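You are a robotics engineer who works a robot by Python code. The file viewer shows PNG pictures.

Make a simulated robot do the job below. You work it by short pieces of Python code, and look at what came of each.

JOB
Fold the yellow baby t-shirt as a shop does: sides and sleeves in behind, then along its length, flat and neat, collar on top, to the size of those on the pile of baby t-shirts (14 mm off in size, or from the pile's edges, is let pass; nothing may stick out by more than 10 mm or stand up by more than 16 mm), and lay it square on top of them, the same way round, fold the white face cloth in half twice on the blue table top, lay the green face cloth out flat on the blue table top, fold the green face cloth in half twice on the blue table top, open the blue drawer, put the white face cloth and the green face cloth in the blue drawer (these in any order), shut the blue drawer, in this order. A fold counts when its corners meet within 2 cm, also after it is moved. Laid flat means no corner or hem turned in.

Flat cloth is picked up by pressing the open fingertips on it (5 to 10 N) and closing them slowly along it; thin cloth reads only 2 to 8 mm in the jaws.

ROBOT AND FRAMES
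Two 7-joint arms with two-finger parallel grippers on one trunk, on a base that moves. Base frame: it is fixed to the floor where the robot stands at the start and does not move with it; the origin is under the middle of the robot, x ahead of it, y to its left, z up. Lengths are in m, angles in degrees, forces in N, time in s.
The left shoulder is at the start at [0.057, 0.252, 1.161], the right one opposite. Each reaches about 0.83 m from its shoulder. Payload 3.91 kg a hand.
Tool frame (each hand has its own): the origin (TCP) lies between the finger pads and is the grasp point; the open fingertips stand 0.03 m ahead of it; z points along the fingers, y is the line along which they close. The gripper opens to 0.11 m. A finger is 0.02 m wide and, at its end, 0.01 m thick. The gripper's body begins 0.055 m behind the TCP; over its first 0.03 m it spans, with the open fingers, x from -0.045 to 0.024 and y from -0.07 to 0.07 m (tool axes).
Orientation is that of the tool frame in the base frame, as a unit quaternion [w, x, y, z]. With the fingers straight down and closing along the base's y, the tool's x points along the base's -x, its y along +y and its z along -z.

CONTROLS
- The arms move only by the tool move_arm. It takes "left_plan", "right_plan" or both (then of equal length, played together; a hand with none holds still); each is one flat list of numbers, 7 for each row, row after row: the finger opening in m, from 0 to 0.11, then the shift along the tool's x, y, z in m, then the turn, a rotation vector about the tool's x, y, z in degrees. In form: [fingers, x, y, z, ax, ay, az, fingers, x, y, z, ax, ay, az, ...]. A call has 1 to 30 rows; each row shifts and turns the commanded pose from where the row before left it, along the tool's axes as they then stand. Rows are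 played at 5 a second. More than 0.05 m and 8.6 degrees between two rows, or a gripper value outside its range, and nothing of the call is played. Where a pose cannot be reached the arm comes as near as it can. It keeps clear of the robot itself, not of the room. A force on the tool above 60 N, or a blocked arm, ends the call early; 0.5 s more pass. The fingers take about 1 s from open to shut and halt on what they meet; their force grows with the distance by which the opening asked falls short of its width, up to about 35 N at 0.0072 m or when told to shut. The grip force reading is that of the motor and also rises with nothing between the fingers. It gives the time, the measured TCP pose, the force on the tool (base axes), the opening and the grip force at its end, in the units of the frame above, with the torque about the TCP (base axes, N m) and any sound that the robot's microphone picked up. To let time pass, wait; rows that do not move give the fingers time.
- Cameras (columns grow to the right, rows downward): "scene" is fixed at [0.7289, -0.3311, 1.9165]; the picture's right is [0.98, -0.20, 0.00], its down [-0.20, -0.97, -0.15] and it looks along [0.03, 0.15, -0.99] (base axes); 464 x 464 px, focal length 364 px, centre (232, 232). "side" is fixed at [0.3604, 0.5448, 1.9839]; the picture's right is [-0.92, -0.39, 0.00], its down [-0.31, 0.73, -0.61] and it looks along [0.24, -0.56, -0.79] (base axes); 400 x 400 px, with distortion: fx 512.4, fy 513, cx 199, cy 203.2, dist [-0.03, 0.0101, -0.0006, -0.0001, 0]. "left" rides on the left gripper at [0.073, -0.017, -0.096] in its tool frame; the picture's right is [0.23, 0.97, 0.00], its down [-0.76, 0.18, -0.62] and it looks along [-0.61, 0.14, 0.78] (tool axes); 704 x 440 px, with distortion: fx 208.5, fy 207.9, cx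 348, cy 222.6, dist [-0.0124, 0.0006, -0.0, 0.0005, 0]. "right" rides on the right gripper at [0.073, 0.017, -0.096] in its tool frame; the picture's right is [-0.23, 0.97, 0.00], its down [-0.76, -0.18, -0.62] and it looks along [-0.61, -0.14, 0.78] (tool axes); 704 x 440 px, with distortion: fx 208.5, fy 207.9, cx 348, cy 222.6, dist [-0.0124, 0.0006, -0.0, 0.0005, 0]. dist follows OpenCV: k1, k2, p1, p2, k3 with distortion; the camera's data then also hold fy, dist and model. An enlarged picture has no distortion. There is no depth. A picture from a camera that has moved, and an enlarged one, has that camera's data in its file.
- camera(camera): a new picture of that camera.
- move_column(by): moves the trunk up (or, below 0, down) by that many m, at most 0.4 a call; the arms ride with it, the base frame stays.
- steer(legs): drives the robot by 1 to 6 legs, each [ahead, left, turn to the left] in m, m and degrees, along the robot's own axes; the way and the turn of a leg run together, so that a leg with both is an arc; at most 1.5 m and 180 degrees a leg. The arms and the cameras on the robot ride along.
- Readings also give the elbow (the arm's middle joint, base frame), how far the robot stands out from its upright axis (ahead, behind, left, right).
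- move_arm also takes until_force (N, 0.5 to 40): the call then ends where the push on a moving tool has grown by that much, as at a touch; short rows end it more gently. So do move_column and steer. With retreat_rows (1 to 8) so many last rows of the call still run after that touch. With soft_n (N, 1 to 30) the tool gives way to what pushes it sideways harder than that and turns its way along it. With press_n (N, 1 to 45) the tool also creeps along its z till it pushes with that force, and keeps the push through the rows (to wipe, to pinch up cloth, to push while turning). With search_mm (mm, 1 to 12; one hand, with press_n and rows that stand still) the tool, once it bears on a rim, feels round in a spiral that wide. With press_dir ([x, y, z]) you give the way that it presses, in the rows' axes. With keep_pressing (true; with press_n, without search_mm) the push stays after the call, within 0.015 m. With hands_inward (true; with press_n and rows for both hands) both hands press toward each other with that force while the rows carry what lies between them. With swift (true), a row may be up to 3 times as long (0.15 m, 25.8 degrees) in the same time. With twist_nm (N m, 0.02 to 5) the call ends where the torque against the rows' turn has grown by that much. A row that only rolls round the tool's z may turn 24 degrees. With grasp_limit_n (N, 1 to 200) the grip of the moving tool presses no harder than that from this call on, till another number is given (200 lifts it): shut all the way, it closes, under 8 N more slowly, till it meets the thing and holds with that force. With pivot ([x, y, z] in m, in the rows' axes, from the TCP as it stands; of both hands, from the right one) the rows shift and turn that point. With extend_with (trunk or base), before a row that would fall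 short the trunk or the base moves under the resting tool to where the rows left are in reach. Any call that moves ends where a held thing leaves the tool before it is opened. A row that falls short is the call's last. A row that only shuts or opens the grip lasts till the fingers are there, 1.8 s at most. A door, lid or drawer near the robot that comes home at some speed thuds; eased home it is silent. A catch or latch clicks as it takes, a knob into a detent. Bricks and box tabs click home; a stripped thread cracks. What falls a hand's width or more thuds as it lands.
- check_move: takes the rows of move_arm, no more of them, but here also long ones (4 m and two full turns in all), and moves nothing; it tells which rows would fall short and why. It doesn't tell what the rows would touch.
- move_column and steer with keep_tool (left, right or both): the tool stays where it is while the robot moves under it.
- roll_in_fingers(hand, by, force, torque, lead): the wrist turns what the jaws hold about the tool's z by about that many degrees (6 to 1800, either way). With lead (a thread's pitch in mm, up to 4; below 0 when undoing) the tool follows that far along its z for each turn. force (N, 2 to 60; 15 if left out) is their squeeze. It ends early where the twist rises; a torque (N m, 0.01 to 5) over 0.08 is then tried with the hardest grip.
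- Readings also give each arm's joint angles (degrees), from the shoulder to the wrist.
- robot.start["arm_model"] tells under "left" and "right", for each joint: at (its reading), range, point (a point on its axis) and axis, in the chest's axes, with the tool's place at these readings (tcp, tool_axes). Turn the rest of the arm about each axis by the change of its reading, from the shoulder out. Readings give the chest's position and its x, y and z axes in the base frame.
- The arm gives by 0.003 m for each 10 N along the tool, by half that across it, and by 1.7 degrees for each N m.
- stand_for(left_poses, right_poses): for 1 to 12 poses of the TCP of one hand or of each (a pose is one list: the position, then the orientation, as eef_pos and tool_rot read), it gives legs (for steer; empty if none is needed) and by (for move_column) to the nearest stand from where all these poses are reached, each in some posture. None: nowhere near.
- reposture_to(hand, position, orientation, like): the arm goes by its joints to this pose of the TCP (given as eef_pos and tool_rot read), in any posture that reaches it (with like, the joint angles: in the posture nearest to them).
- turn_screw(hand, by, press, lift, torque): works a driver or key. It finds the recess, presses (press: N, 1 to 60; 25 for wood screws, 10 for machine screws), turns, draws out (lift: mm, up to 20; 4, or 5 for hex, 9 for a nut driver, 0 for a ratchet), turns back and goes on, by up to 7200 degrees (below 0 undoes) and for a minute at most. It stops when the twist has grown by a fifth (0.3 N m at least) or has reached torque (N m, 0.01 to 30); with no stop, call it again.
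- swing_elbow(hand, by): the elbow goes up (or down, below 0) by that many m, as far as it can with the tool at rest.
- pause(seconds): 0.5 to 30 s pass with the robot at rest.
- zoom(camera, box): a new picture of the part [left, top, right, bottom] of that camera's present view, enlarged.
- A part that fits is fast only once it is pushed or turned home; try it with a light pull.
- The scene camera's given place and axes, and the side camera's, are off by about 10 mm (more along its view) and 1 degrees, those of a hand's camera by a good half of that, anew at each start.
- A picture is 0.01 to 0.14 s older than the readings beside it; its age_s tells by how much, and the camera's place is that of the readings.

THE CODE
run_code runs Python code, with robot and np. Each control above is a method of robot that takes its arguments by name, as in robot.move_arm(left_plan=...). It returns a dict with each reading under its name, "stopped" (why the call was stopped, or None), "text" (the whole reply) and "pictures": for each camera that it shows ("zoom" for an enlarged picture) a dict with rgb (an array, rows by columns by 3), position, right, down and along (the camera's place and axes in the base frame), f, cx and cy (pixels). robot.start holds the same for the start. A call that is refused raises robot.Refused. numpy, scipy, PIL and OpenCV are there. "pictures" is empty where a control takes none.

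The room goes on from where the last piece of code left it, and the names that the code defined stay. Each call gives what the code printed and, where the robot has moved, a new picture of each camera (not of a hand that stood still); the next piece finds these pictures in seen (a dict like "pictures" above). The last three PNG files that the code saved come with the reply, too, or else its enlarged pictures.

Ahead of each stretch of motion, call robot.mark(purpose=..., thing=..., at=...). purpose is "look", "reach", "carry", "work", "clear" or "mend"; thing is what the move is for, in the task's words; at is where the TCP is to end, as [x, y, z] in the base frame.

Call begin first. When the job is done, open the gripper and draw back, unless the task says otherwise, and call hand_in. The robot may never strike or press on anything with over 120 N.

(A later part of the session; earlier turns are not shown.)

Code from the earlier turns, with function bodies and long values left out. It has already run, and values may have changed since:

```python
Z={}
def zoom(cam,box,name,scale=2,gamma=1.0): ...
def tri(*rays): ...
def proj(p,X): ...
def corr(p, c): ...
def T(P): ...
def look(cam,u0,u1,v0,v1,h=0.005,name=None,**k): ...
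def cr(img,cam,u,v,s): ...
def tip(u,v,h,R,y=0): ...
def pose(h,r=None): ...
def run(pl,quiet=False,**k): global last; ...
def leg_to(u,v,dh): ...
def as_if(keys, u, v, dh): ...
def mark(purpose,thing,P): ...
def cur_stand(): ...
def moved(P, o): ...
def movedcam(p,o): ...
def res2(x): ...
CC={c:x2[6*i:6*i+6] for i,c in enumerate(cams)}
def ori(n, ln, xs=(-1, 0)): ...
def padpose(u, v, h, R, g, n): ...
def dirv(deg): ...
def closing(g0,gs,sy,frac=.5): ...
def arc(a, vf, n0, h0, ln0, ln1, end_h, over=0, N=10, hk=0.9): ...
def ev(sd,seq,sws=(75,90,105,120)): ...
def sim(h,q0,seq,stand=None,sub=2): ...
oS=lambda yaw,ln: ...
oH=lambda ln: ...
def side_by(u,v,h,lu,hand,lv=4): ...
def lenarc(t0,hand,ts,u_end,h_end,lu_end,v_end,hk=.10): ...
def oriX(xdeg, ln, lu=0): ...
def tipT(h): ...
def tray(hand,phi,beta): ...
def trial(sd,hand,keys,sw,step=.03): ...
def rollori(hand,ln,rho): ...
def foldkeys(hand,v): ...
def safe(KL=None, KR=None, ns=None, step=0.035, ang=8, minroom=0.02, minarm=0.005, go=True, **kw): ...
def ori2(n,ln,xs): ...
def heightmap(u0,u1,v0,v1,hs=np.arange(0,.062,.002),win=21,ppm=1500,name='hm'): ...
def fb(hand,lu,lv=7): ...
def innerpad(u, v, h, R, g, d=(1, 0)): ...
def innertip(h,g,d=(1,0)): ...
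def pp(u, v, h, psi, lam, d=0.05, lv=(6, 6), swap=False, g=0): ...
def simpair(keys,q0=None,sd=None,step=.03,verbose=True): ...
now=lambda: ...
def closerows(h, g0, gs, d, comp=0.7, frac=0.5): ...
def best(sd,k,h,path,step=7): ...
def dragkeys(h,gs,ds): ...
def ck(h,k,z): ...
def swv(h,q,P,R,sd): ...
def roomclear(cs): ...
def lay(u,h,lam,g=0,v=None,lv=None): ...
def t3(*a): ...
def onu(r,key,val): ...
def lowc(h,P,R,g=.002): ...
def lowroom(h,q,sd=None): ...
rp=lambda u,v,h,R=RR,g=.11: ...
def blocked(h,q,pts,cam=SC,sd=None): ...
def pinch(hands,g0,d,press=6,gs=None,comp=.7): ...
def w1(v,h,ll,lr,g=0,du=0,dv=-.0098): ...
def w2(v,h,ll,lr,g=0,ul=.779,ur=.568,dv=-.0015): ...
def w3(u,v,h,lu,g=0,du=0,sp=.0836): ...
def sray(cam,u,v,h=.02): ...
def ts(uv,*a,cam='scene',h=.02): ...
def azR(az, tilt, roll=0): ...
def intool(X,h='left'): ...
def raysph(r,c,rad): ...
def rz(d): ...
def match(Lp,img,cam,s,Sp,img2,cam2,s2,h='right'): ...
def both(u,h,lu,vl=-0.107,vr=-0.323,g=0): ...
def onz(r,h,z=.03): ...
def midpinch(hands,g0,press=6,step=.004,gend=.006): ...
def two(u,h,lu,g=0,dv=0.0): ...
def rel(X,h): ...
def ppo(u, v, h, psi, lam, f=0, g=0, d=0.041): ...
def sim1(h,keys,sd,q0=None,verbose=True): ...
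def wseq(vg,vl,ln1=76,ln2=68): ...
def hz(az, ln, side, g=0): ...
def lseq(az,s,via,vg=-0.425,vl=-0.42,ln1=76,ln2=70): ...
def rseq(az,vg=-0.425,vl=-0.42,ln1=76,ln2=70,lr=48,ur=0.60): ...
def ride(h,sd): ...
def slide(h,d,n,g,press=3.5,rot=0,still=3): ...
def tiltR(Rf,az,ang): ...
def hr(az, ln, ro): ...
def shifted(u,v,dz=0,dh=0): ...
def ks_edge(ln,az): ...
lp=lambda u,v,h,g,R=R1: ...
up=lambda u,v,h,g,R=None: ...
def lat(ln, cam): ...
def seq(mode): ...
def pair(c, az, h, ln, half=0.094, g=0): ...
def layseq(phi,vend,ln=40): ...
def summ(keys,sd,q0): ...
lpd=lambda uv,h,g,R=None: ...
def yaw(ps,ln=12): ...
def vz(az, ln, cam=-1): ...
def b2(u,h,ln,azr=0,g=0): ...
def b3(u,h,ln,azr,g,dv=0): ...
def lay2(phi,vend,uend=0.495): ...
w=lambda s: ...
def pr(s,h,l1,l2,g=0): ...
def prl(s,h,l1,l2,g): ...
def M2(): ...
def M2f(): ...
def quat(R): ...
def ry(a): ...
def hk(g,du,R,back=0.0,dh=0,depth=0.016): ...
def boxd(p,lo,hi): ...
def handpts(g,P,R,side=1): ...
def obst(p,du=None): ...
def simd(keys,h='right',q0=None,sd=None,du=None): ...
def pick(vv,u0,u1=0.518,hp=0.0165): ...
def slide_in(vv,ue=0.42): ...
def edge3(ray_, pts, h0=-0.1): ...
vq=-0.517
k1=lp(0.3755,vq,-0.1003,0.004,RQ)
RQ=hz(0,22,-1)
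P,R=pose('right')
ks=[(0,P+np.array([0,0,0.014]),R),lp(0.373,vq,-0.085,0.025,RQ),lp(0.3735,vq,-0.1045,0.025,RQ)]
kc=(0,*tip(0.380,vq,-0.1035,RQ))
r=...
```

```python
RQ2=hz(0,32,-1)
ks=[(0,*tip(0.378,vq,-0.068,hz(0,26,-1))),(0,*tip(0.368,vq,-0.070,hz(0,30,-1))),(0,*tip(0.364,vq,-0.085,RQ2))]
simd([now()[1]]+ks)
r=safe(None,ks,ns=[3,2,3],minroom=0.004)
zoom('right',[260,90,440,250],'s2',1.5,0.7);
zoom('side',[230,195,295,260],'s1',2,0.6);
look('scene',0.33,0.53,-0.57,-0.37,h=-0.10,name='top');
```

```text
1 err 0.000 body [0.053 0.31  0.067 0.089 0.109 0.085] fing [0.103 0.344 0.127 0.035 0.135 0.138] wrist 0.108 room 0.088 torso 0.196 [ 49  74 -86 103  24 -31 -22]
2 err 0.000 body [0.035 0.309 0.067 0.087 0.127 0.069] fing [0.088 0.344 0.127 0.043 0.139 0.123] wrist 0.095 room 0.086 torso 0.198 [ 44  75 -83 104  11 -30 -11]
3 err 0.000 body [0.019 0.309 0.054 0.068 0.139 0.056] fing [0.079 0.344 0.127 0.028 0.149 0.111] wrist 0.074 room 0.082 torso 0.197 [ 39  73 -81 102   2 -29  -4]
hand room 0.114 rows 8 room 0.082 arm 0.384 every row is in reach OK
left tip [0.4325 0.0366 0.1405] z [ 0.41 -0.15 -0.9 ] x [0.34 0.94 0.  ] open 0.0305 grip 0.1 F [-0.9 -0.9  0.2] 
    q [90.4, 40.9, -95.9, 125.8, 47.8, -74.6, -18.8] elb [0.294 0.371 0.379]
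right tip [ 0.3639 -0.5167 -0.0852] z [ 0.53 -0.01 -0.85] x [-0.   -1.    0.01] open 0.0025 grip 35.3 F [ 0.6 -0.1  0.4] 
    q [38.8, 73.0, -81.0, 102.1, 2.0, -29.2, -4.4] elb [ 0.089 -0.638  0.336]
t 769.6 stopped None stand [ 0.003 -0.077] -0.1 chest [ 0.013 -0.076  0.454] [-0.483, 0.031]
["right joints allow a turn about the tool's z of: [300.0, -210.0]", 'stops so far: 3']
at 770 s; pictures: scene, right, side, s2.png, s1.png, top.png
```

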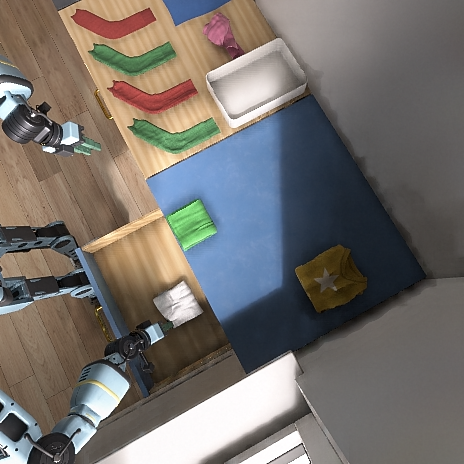

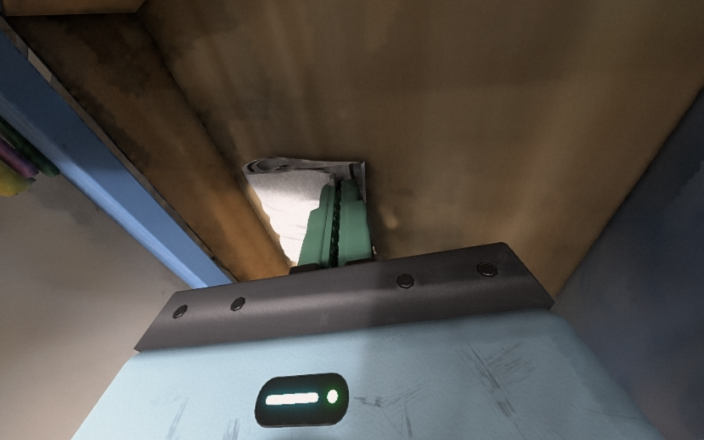

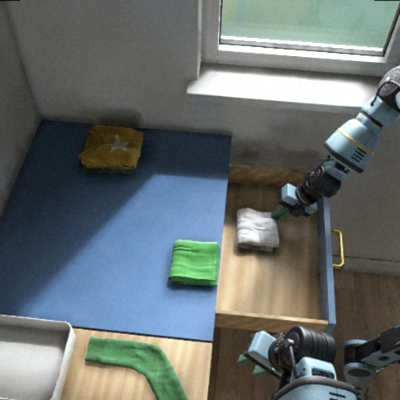

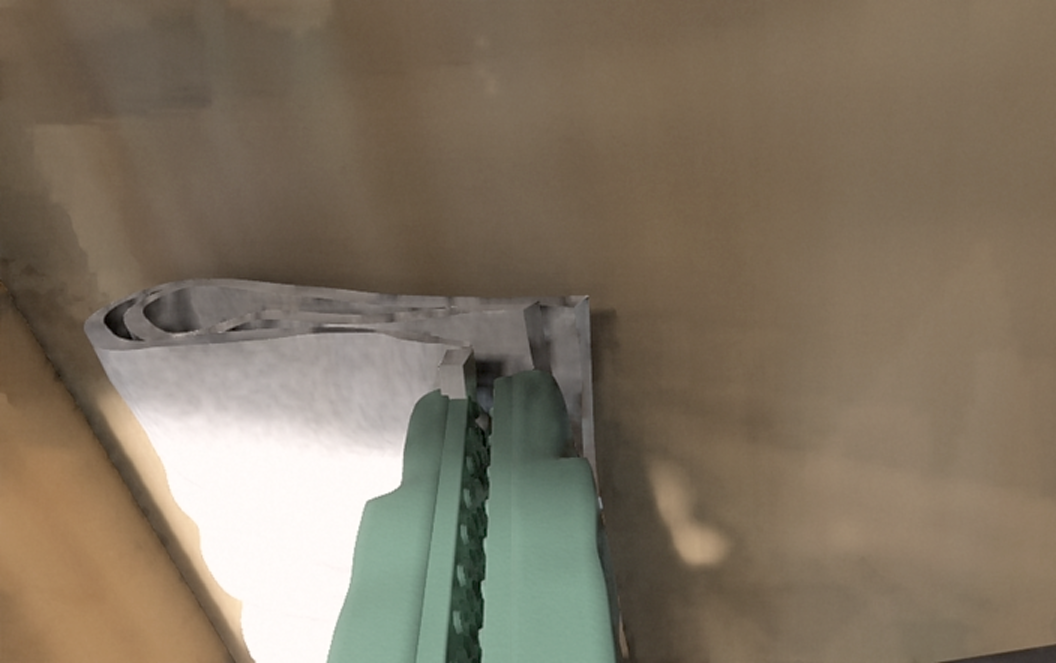

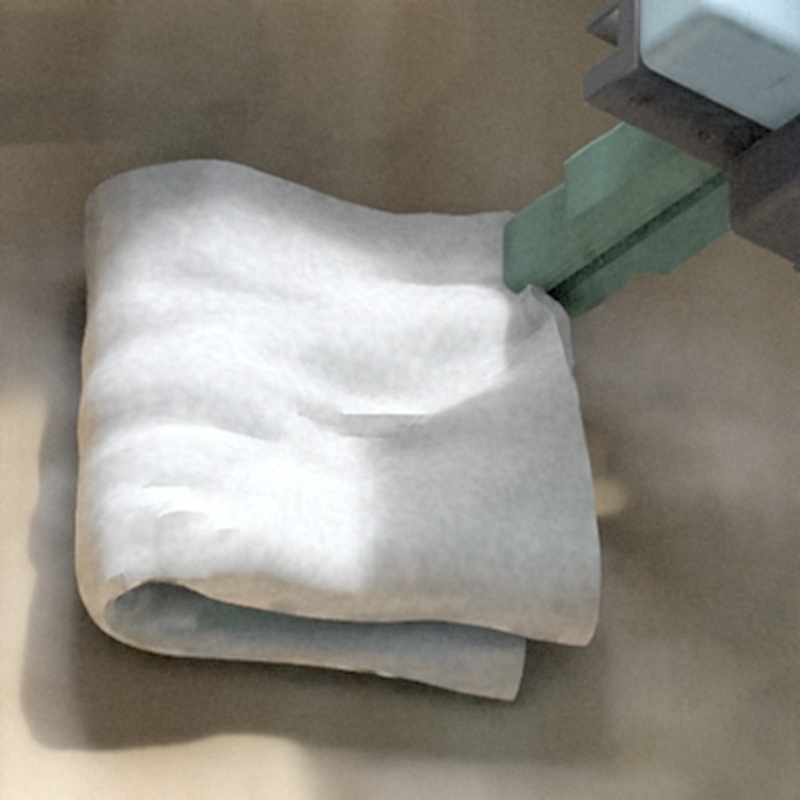

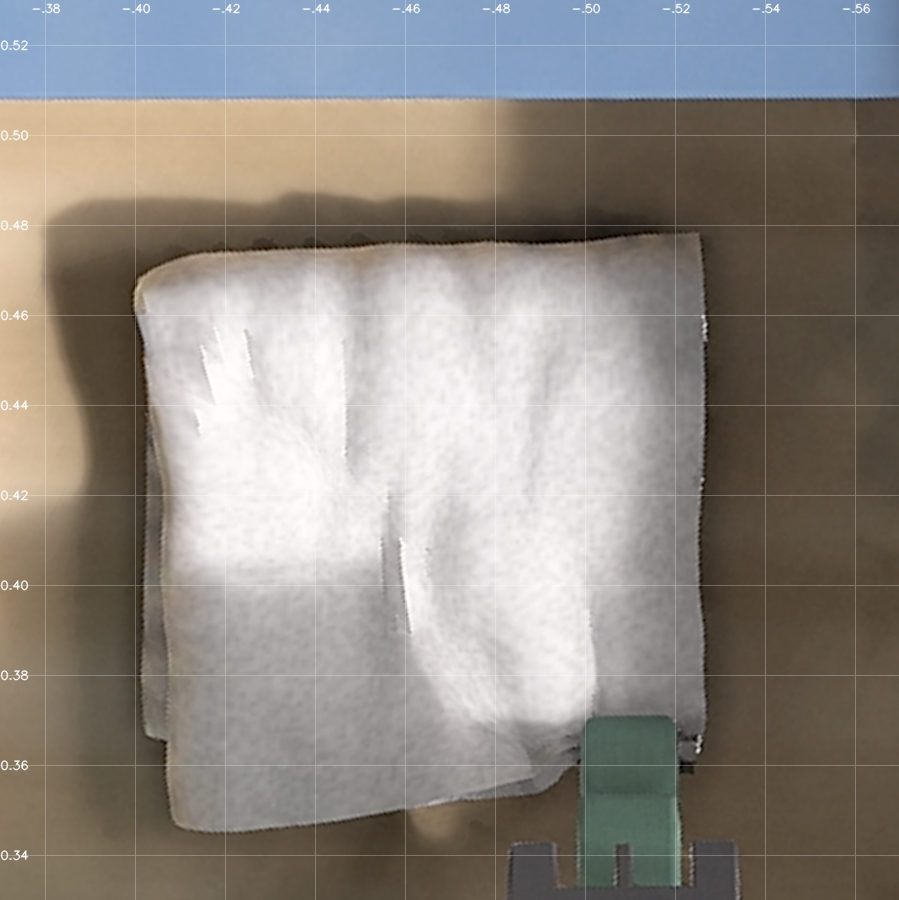

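```python
ks=[(0,*tip(0.365,vq,-0.090,RQ2)),up(0.366,vq,-0.0885,0.016,RQ2),up(0.366,vq,-0.0885,0.016,RQ2),(0.03,*tip(0.352,vq+0.01,-0.055,hz(0,34,-1))),(0.035,*tip(0.345,-0.475,-0.035,hz(0,36,-1)))]
simd([now()[1]]+ks)
mark('clear','white face cloth',ks[-1][1])
r=safe(None,ks,ns=[1,2,1,3,2],minroom=0.004)
zoom('right',[270,40,490,240],'s2',1.5,0.7);
zoom('side',[230,195,295,260],'s1',2,0.6);
look('scene',0.32,0.50,-0.56,-0.38,h=-0.10,name='top');
```

```text
1 err 0.000 body [0.019 0.309 0.051 0.063 0.138 0.055] fing [0.08  0.344 0.127 0.023 0.155 0.11 ] wrist 0.070 room 0.080 torso 0.196 [ 39  72 -81 101   2 -28  -4]
2 err 0.000 body [0.013 0.309 0.049 0.06  0.143 0.049] fing [0.068 0.344 0.127 0.016 0.153 0.096] wrist 0.066 room 0.079 torso 0.196 [ 37  72 -80 101   0 -28  -3]
3 err 0.000 body [0.013 0.309 0.049 0.06  0.143 0.049] fing [0.068 0.344 0.127 0.016 0.153 0.096] wrist 0.066 room 0.079 torso 0.196 [ 37  72 -80 101   0 -28  -3]
4 err 0.000 body [0.013 0.3   0.052 0.064 0.146 0.049] fing [0.057 0.334 0.128 0.019 0.144 0.095] wrist 0.069 room 0.080 torso 0.197 [ 36  77 -79 110  -3 -32   0]
5 err 0.000 body [0.023 0.269 0.087 0.1   0.168 0.063] fing [0.057 0.302 0.142 0.055 0.145 0.097] wrist 0.104 room 0.094 torso 0.201 [ 35  78 -78 117  -6 -39   3]
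hand room 0.144 rows 9 room 0.079 arm 0.384 every row is in reach OK
left tip [0.4325 0.0365 0.1404] z [ 0.41 -0.15 -0.9 ] x [0.34 0.94 0.  ] open 0.0305 grip 0.0 F [-1.3 -0.9  0.1] 
    q [90.4, 40.9, -95.9, 125.8, 47.8, -74.6, -18.8] elb [0.294 0.371 0.379]
right tip [ 0.3441 -0.4751 -0.0353] z [ 0.58  0.   -0.81] x [ 0. -1. -0.] open 0.035 grip 0.1 F [ 0.5 -0.3  0.3] 
    q [34.4, 77.5, -77.6, 117.2, -6.1, -39.3, 2.1] elb [ 0.073 -0.647  0.356]
t 772.5 stopped None stand [ 0.003 -0.077] -0.1 chest [ 0.013 -0.076  0.454] [-0.483, 0.031]
["right joints allow a turn about the tool's z of: [290.0, -190.0]", 'stops so far: 3']
at 773 s; pictures: scene, right, side, s2.png, s1.png, top.png
```

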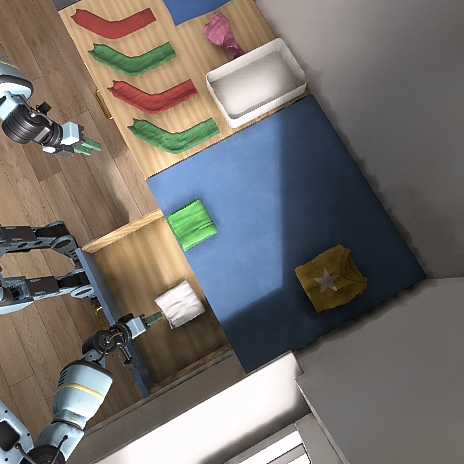

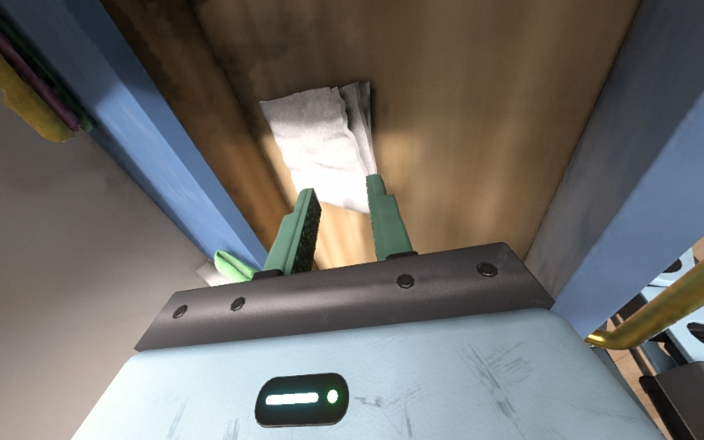

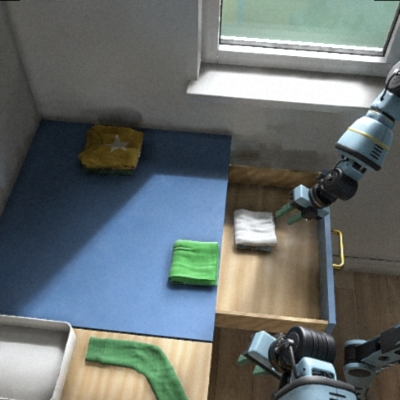

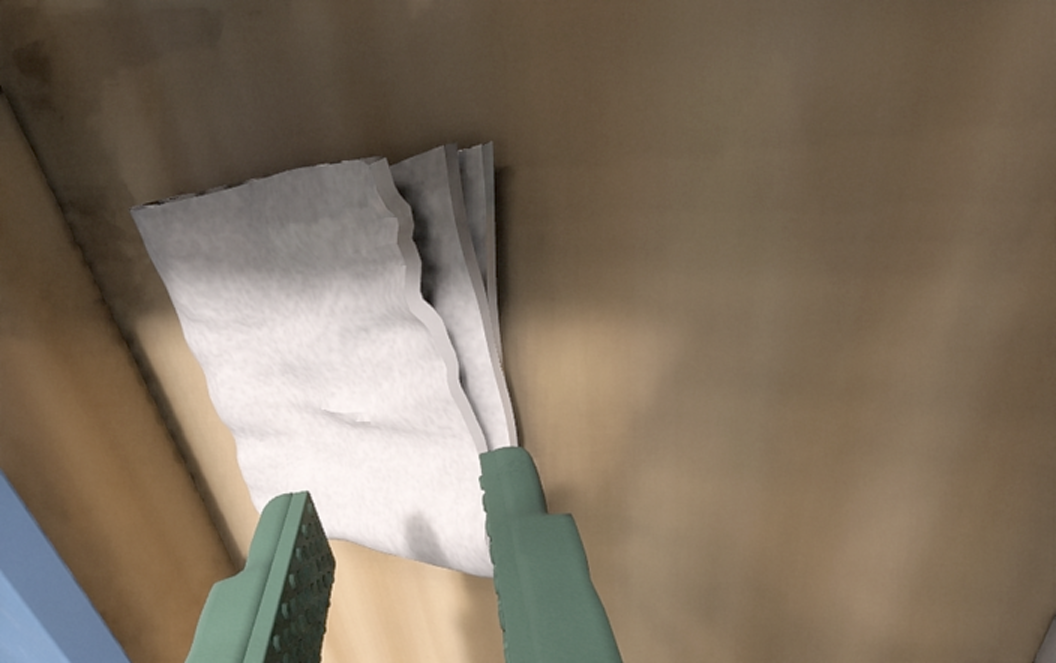

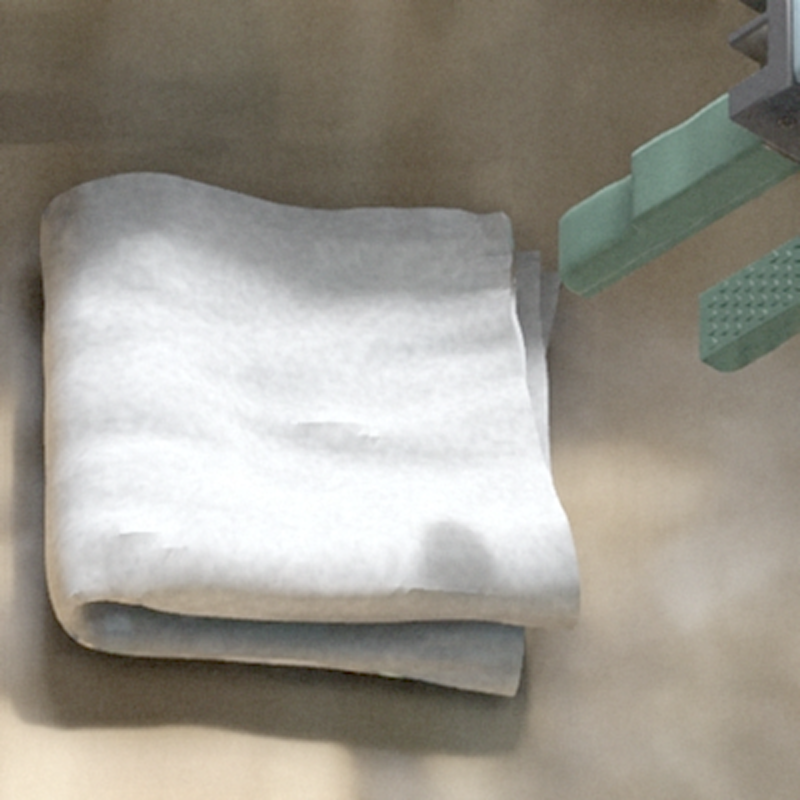

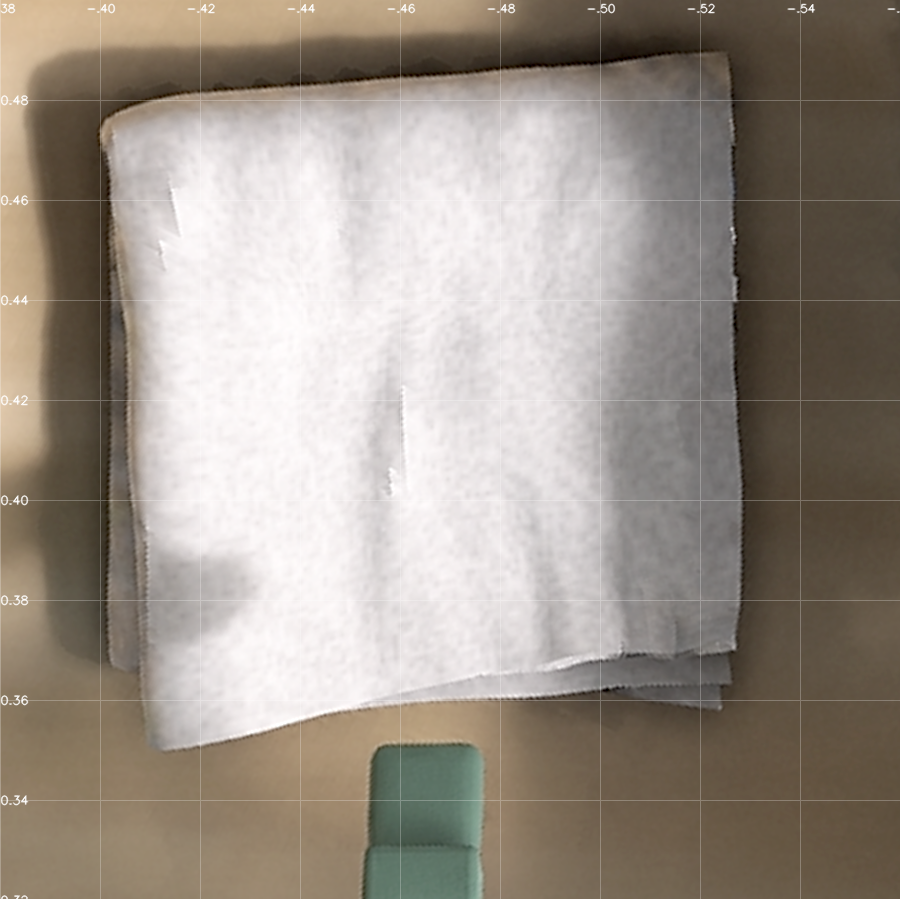

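```python
def t3s(uv,*a,h=-0.10):
    X,e=tri(sray('scene',*uv,h),*[cr(*x) for x in a]);return T(X).round(4),np.round(e,4)
print('D',t3s((0.370,-0.527),('s1','side',508,213,2)))
print('C',t3s((0.3632,-0.526),('s1','side',540,252,2)))
print('B',t3s((0.3583,-0.524),('s1','side',561,271,2)))
print('tube top',t3s((0.3505,-0.4095),('s1','side',578,612,2)))
print('tube low',t3s((0.3665,-0.4018),('s1','side',519,676,2)))
zoom('right',[335,70,385,110],'s3',1.5,0.6);
zoom('side',[262,232,284,254],'s4',2,0.6);
look('scene',0.335,0.385,-0.44,-0.39,h=-0.10,name='top2');
```

```text
D (array([ 0.3727, -0.5268, -0.091 ]), array([0.001, 0.001]))
C (array([ 0.3631, -0.5259, -0.1053]), array([0.0009, 0.0009]))
B (array([ 0.3572, -0.5239, -0.1099]), array([0.0008, 0.0008]))
tube top (array([ 0.3534, -0.4102, -0.0907]), array([0.0011, 0.0011]))
tube low (array([ 0.3658, -0.401 , -0.1073]), array([0.0007, 0.0007]))
at 773 s; pictures: s3.png, s4.png, top2.png
```

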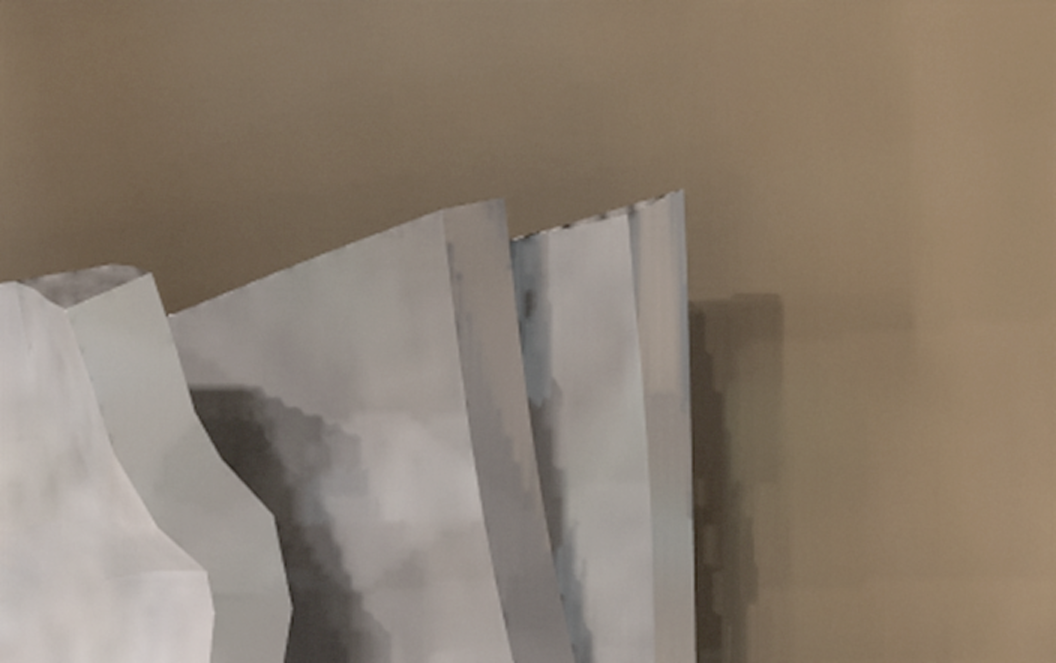

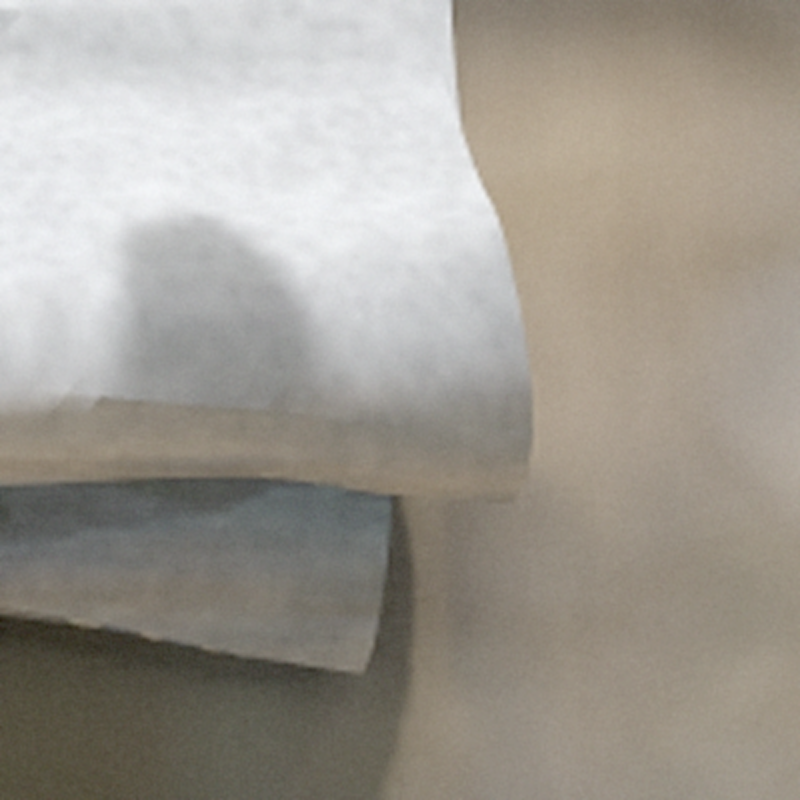

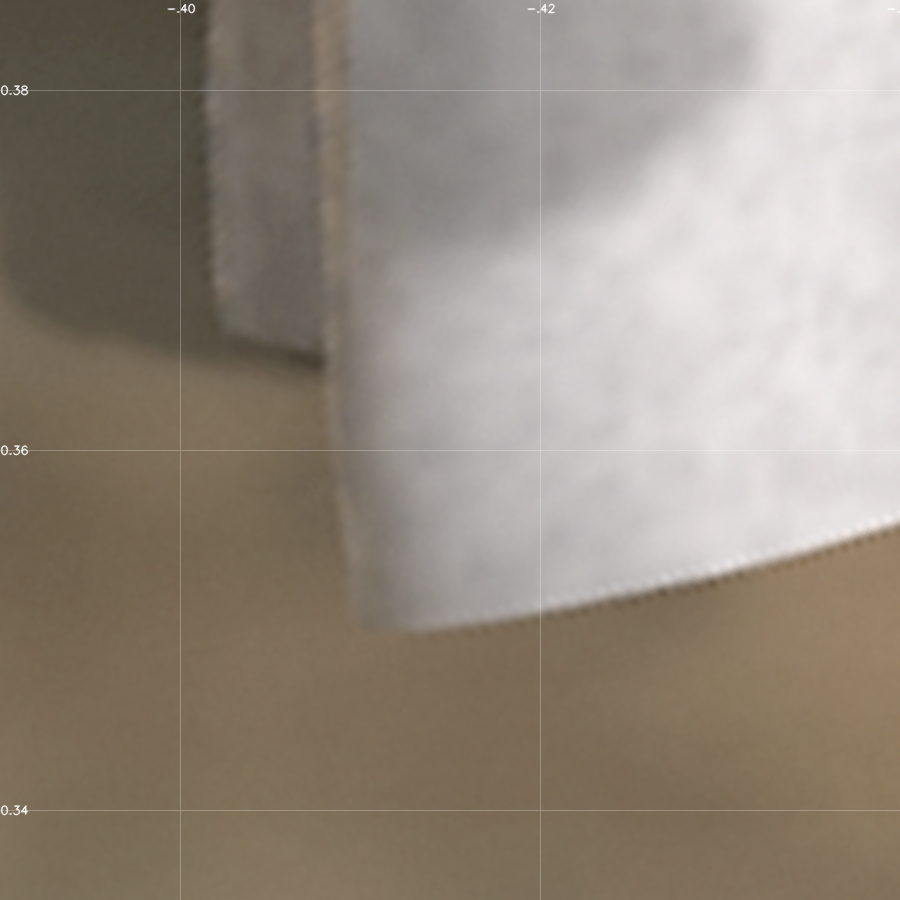

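```python
RP=hz(0,60,-1);vg2=-0.264
ks=[(0.06,*tip(0.39,-0.40,0.015,hz(0,48,-1))),(0.09,*tip(0.465,vg2-0.008,0.014,RP)),up(0.555,vg2,0.042,0.09,RP)]
rest=[up(0.555,vg2,0.0165,0.09,RP),up(0.518,vg2,0.0165,0.09,RP),up(0.518,vg2,0.0165,0.012,RP),(0,*tip(0.49,vg2,0.055,hz(0,58,-1))),(0,*tip(0.458,vg2,0.085,hz(0,58,-1))),(0,*tip(0.462,vg2,0.02,hz(0,64,-1))),(0,*tip(0.470,vg2,-0.026,hz(0,68,-1))),(0,*tip(0.469,vg2,-0.037,hz(0,67,-1))),(0,*tip(0.443,vg2,-0.051,hz(0,60,-1))),(0,*tip(0.421,vg2,-0.070,hz(0,53,-1))),(0,*tip(0.408,vg2,-0.087,hz(0,48.5,-1))),(0,*tip(0.399,vg2,-0.096,hz(0,46.5,-1)))]
simd([now()[1]]+ks+rest);
```

```text
1 err 0.000 body [0.033 0.201 0.122 0.116 0.182 0.076] fing [0.062 0.229 0.176 0.072 0.109 0.103] wrist 0.119 room 0.086 torso 0.193 [ 35  70 -75 124 -16 -54   4]
2 err 0.000 body [0.077 0.074 0.197 0.114 0.137 0.117] fing [0.097 0.099 0.254 0.084 0.06  0.137] wrist 0.103 room 0.075 torso 0.147 [ 39  44 -75 112 -27 -65   1]
3 err 0.000 body [0.11  0.062 0.301 0.103 0.073 0.153] fing [0.148 0.091 0.375 0.073 0.012 0.188] wrist 0.104 room 0.120 torso 0.133 [ 45  38 -74  99 -22 -58  -1]
4 err 0.000 body [0.136 0.056 0.298 0.077 0.061 0.184] fing [0.205 0.091 0.38  0.048 0.016 0.236] wrist 0.103 room 0.147 torso 0.128 [ 44  36 -74  94 -25 -55   2]
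5 err 0.000 body [0.105 0.056 0.298 0.077 0.066 0.151] fing [0.168 0.091 0.38  0.048 0.016 0.201] wrist 0.083 room 0.141 torso 0.129 [ 40  38 -75 100 -29 -59   3]
6 err 0.000 body [0.11  0.056 0.299 0.081 0.089 0.156] fing [0.176 0.091 0.38  0.06  0.007 0.211] wrist 0.088 room 0.136 torso 0.134 [ 44  40 -74 104 -23 -60  -2]
7 err 0.000 body [0.148 0.07  0.307 0.12  0.098 0.189] fing [0.217 0.102 0.383 0.124 0.012 0.259] wrist 0.129 room 0.118 torso 0.138 [ 45  44 -73 115 -17 -68  -6]
8 err 0.000 body [0.153 0.105 0.324 0.166 0.146 0.202] fing [0.209 0.131 0.392 0.172 0.066 0.259] wrist 0.162 room 0.107 torso 0.148 [ 44  47 -73 125 -16 -74  -7]
9 err 0.000 body [0.098 0.066 0.305 0.112 0.142 0.144] fing [0.17  0.105 0.384 0.129 0.057 0.216] wrist 0.092 room 0.107 torso 0.144 [ 38  43 -76 112 -33 -66   3]
10 err 0.000 body [0.062 0.056 0.296 0.059 0.118 0.117] fing [0.164 0.091 0.38  0.083 0.042 0.201] wrist 0.036 room 0.124 torso 0.134 [ 36  38 -77  99 -45 -61  13]
11 err 0.000 body [0.058 0.056 0.295 0.05  0.115 0.113] fing [0.162 0.091 0.38  0.072 0.042 0.198] wrist 0.030 room 0.143 torso 0.132 [ 36  38 -77  97 -44 -60  13]
12 err 0.000 body [0.047 0.056 0.295 0.049 0.115 0.095] fing [0.138 0.091 0.38  0.058 0.049 0.176] wrist 0.032 room 0.137 torso 0.133 [ 35  39 -78 101 -37 -61   9]
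13 err 0.000 body [0.04  0.056 0.295 0.043 0.125 0.081] fing [0.12  0.091 0.38  0.04  0.079 0.157] wrist 0.035 room 0.133 torso 0.137 [ 35  40 -78 103 -29 -62   5]
14 err 0.000 body [0.03  0.056 0.295 0.035 0.127 0.073] fing [0.109 0.091 0.38  0.024 0.106 0.146] wrist 0.032 room 0.134 torso 0.137 [ 35  40 -79 102 -24 -61   3]
15 err 0.000 body [0.023 0.056 0.295 0.03  0.129 0.066] fing [0.102 0.091 0.38  0.015 0.122 0.139] wrist 0.028 room 0.135 torso 0.137 [ 34  40 -79 102 -23 -61   3]
at 773 s; pictures: none, as the robot has not moved
```

```python
mark('reach','green face cloth',rest[0][1])
r=safe(None,ks+[rest[0]],ns=[4,5,4,4],minroom=0.004)
print('upper tip',T(pose('right')[0]+pose('right')[1]@np.array([0,-r['right_opening']/2,0.03])))
if not r['stopped']:
    g_=r['right_opening']
    k=up(0.518,vg2,0.0160,g_,RP);k=(0.09,k[1],k[2])
    mark('work','draw the green face cloth over the table edge',k[1])
    r=safe(None,[k],ns=[6],minroom=0.004)
    print('upper tip',T(pose('right')[0]+pose('right')[1]@np.array([0,-r['right_opening']/2,0.03])))
zoom('right',[180,40,480,290],'s2',1.5);
zoom('side',[170,222,250,302],'s1',2,0.7);
look('scene',0.45,0.65,-0.37,-0.17,h=0.015,name='top');
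```

```text
hand room 0.056 rows 17 room 0.052 arm 0.251 every row is in reach OK
left tip [0.4325 0.0365 0.1404] z [ 0.41 -0.15 -0.9 ] x [0.34 0.94 0.  ] open 0.0305 grip 0.1 F [-1.4 -1.1  0.6] 
    q [90.5, 40.9, -95.9, 125.9, 47.8, -74.7, -18.8] elb [0.294 0.372 0.379]
right tip [ 0.5323 -0.2634 -0.0215] z [ 0.87 -0.   -0.49] x [-0. -1.  0.] open 0.0902 grip 0.2 F [ 0.8 -0.4  0.9] 
    q [44.7, 36.1, -75.3, 94.4, -25.9, -55.9, 2.7] elb [ 0.183 -0.5    0.204]
t 776.3 stopped None stand [ 0.003 -0.077] -0.1 chest [ 0.013 -0.076  0.453] [-0.483, 0.031]
["right joints allow a turn about the tool's z of: [200.0, -220.0]", 'stops so far: 3']
upper tip [ 0.5545 -0.2635  0.0178]
hand room 0.062 rows 6 room 0.058 arm 0.256 every row is in reach OK
left tip [0.4324 0.0365 0.1404] z [ 0.41 -0.15 -0.9 ] x [0.34 0.94 0.  ] open 0.0305 grip 0.1 F [-1.3 -1.1  0.8] 
    q [90.5, 40.9, -95.9, 125.9, 47.8, -74.7, -18.8] elb [0.294 0.372 0.379]
right tip [ 0.4956 -0.2641 -0.0229] z [ 0.87 -0.   -0.5 ] x [-0. -1.  0.] open 0.0902 grip 0.1 F [ 0.6 -0.2  0.8] 
    q [41.0, 38.5, -75.6, 100.3, -28.2, -59.3, 2.9] elb [ 0.164 -0.512  0.202]
t 778.4 stopped None stand [ 0.003 -0.077] -0.1 chest [ 0.013 -0.076  0.453] [-0.483, 0.031]
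["right joints allow a turn about the tool's z of: [210.0, -220.0]", 'stops so far: 3']
upper tip [ 0.5182 -0.2639  0.0162]
at 778 s; pictures: scene, right, side, s2.png, s1.png, top.png
```

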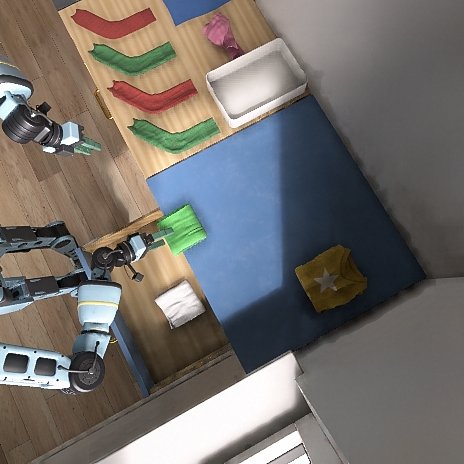

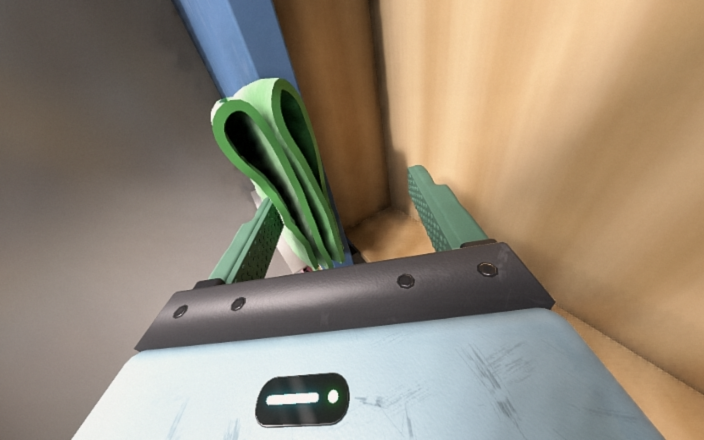

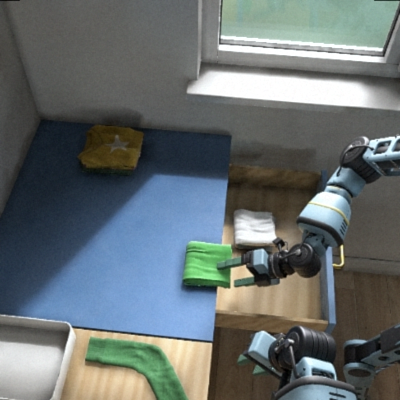

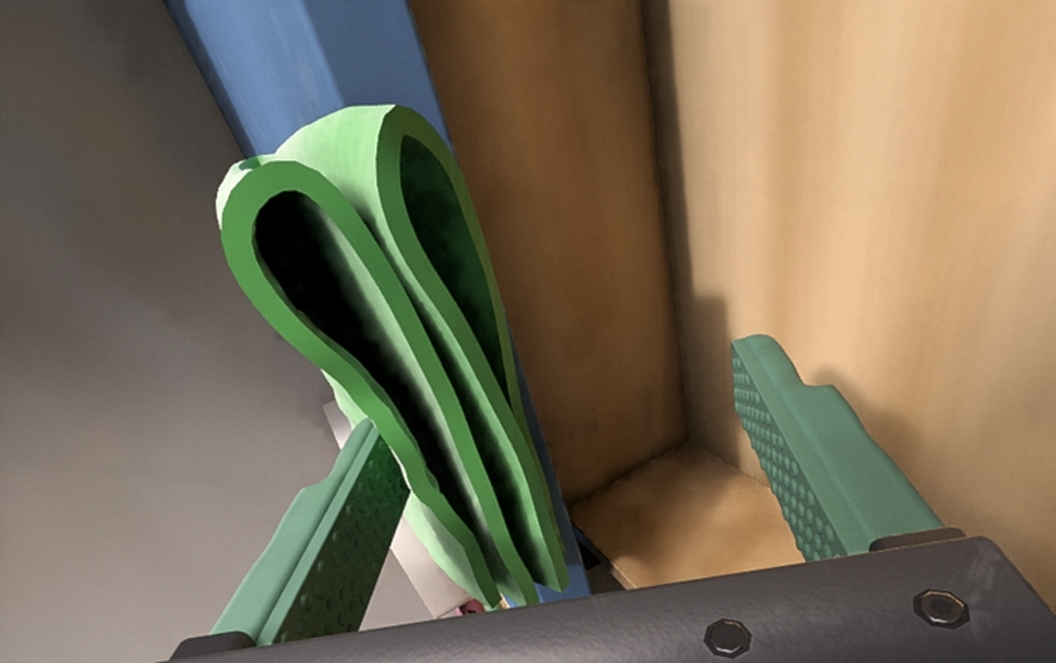

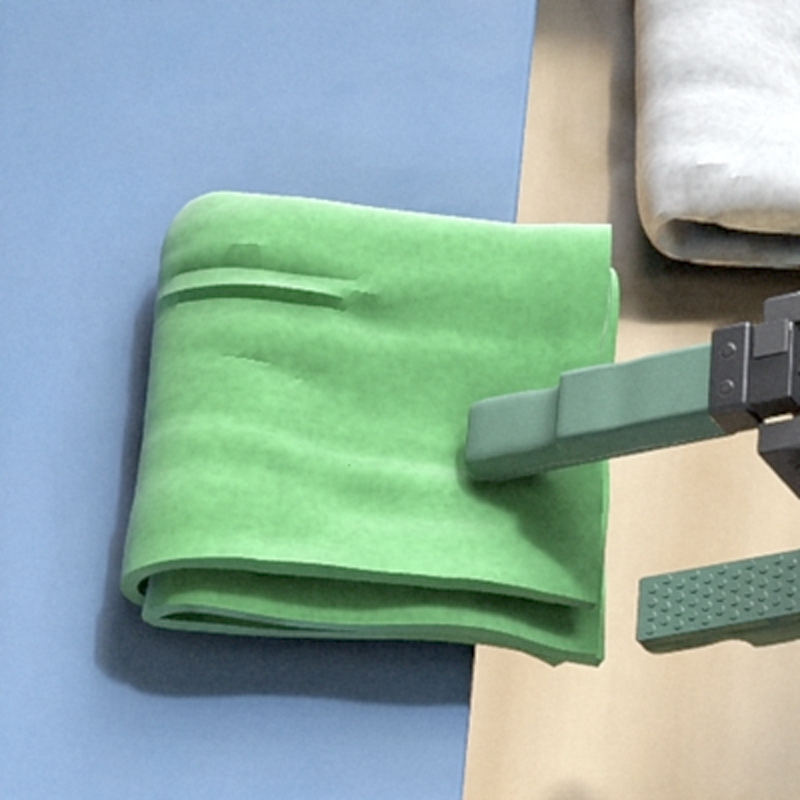

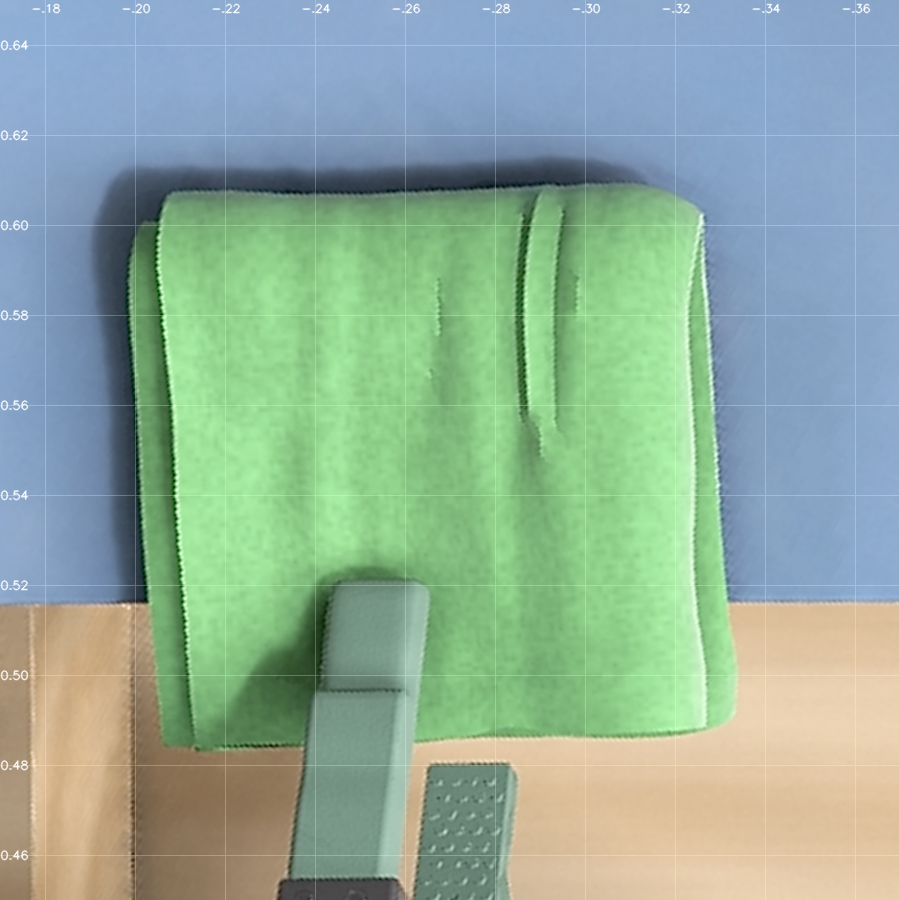

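```python
k=up(0.518,vg2,0.0165,0.020,RP)
mark('reach','green face cloth',k[1])
r=safe(None,[k],ns=[8],minroom=0.004)
zoom('right',[230,60,450,280],'s2',1.5);
zoom('side',[195,245,250,300],'s1',2,0.7);
```

```text
hand room 0.088 rows 8 room 0.083 arm 0.252 every row is in reach OK
left tip [0.4324 0.0366 0.1402] z [ 0.41 -0.15 -0.9 ] x [0.34 0.94 0.  ] open 0.0305 grip 0.1 F [-1.2 -1.1  0.1] 
    q [90.3, 40.9, -96.0, 125.8, 47.7, -74.6, -18.8] elb [0.294 0.371 0.379]
right tip [ 0.5134 -0.2647  0.0071] z [ 0.87  0.   -0.5 ] x [-0. -1. -0.] open 0.0185 grip 4.5 F [-0.1 -0.1  1. ] 
    q [44.7, 39.8, -75.4, 103.1, -23.3, -60.4, 0.2] elb [ 0.177 -0.518  0.215]
t 780.5 stopped None stand [ 0.003 -0.077] -0.1 chest [ 0.013 -0.076  0.454] [-0.483, 0.031]
["right joints allow a turn about the tool's z of: [210.0, -220.0]", 'stops so far: 3']
at 780 s; pictures: scene, right, side, s2.png, s1.png
```

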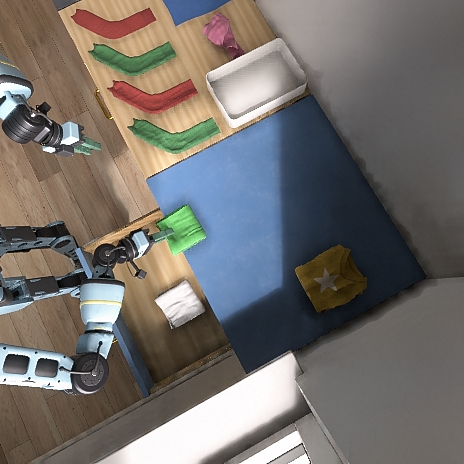

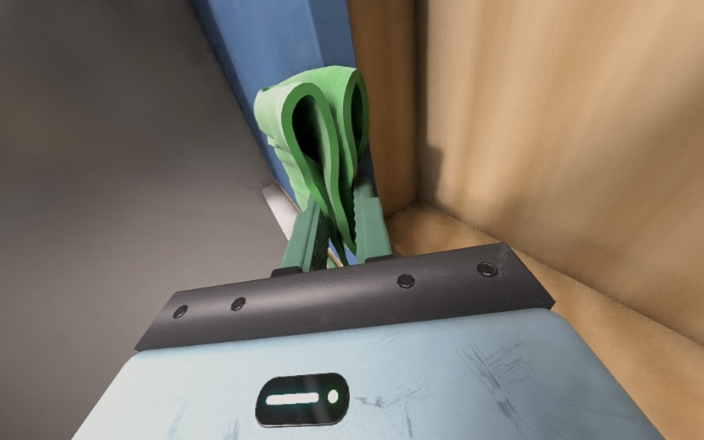

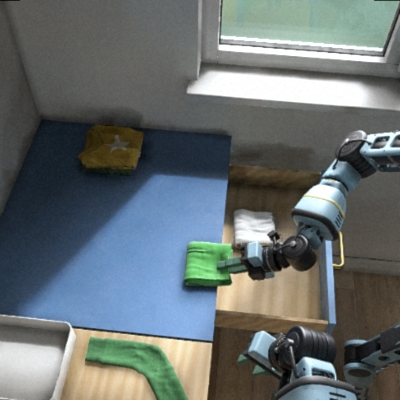

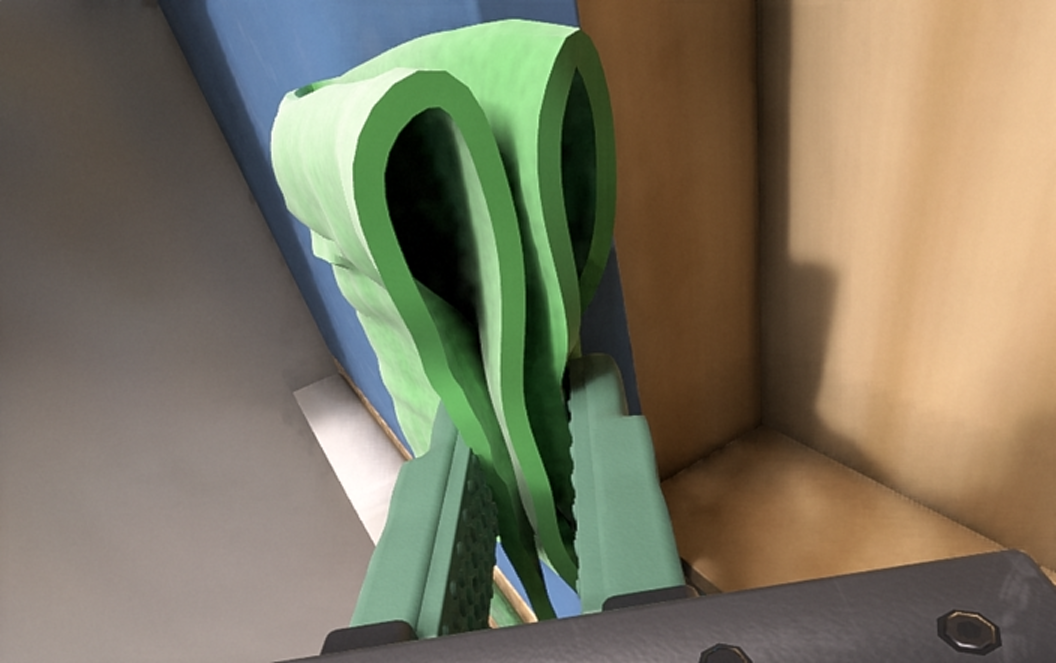

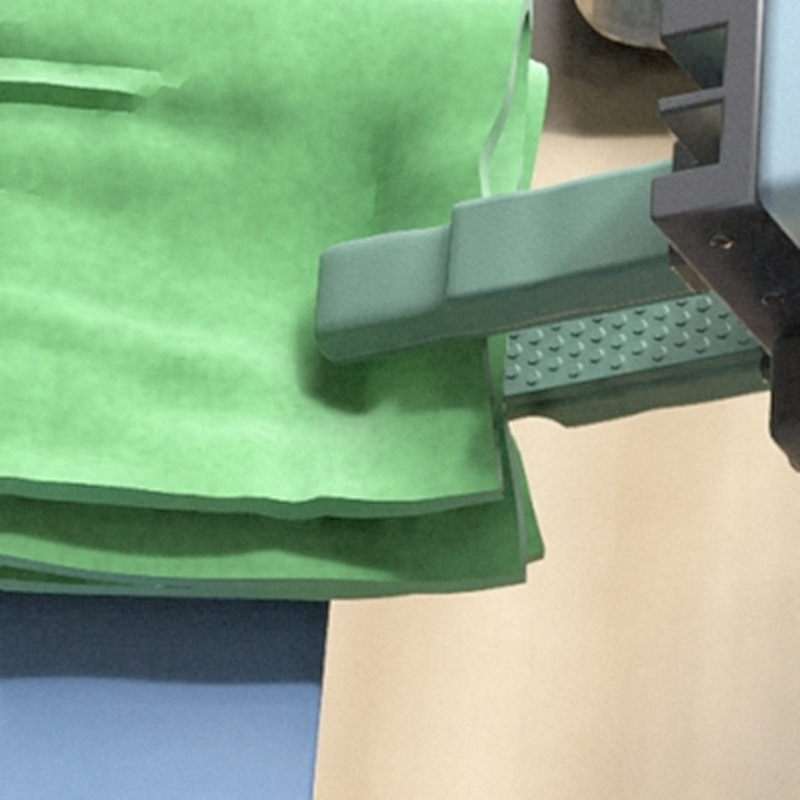

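```python
zoom('right',[325,145,385,225],'s2',1.5,0.6);
zoom('side',[218,265,240,290],'s1',2,0.5);
P,R=pose('right');q=corr(Z['s2'],CC['right'])
for s in[0,5,10,15,20,25,30]:
    print(s,(proj(q,np.array([P+R@np.array([x,0.009,0.03-s/1000]) for x in(0.01,-0.01)]))*1.5).round())
```

```text
0 [[518. 275.]
 [564. 480.]]
5 [[520. 303.]
 [568. 512.]]
10 [[522. 333.]
 [571. 545.]]
15 [[525. 366.]
 [574. 581.]]
20 [[527. 400.]
 [578. 618.]]
25 [[530. 436.]
 [582. 658.]]
30 [[532. 475.]
 [586. 700.]]
at 780 s; pictures: s2.png, s1.png
```

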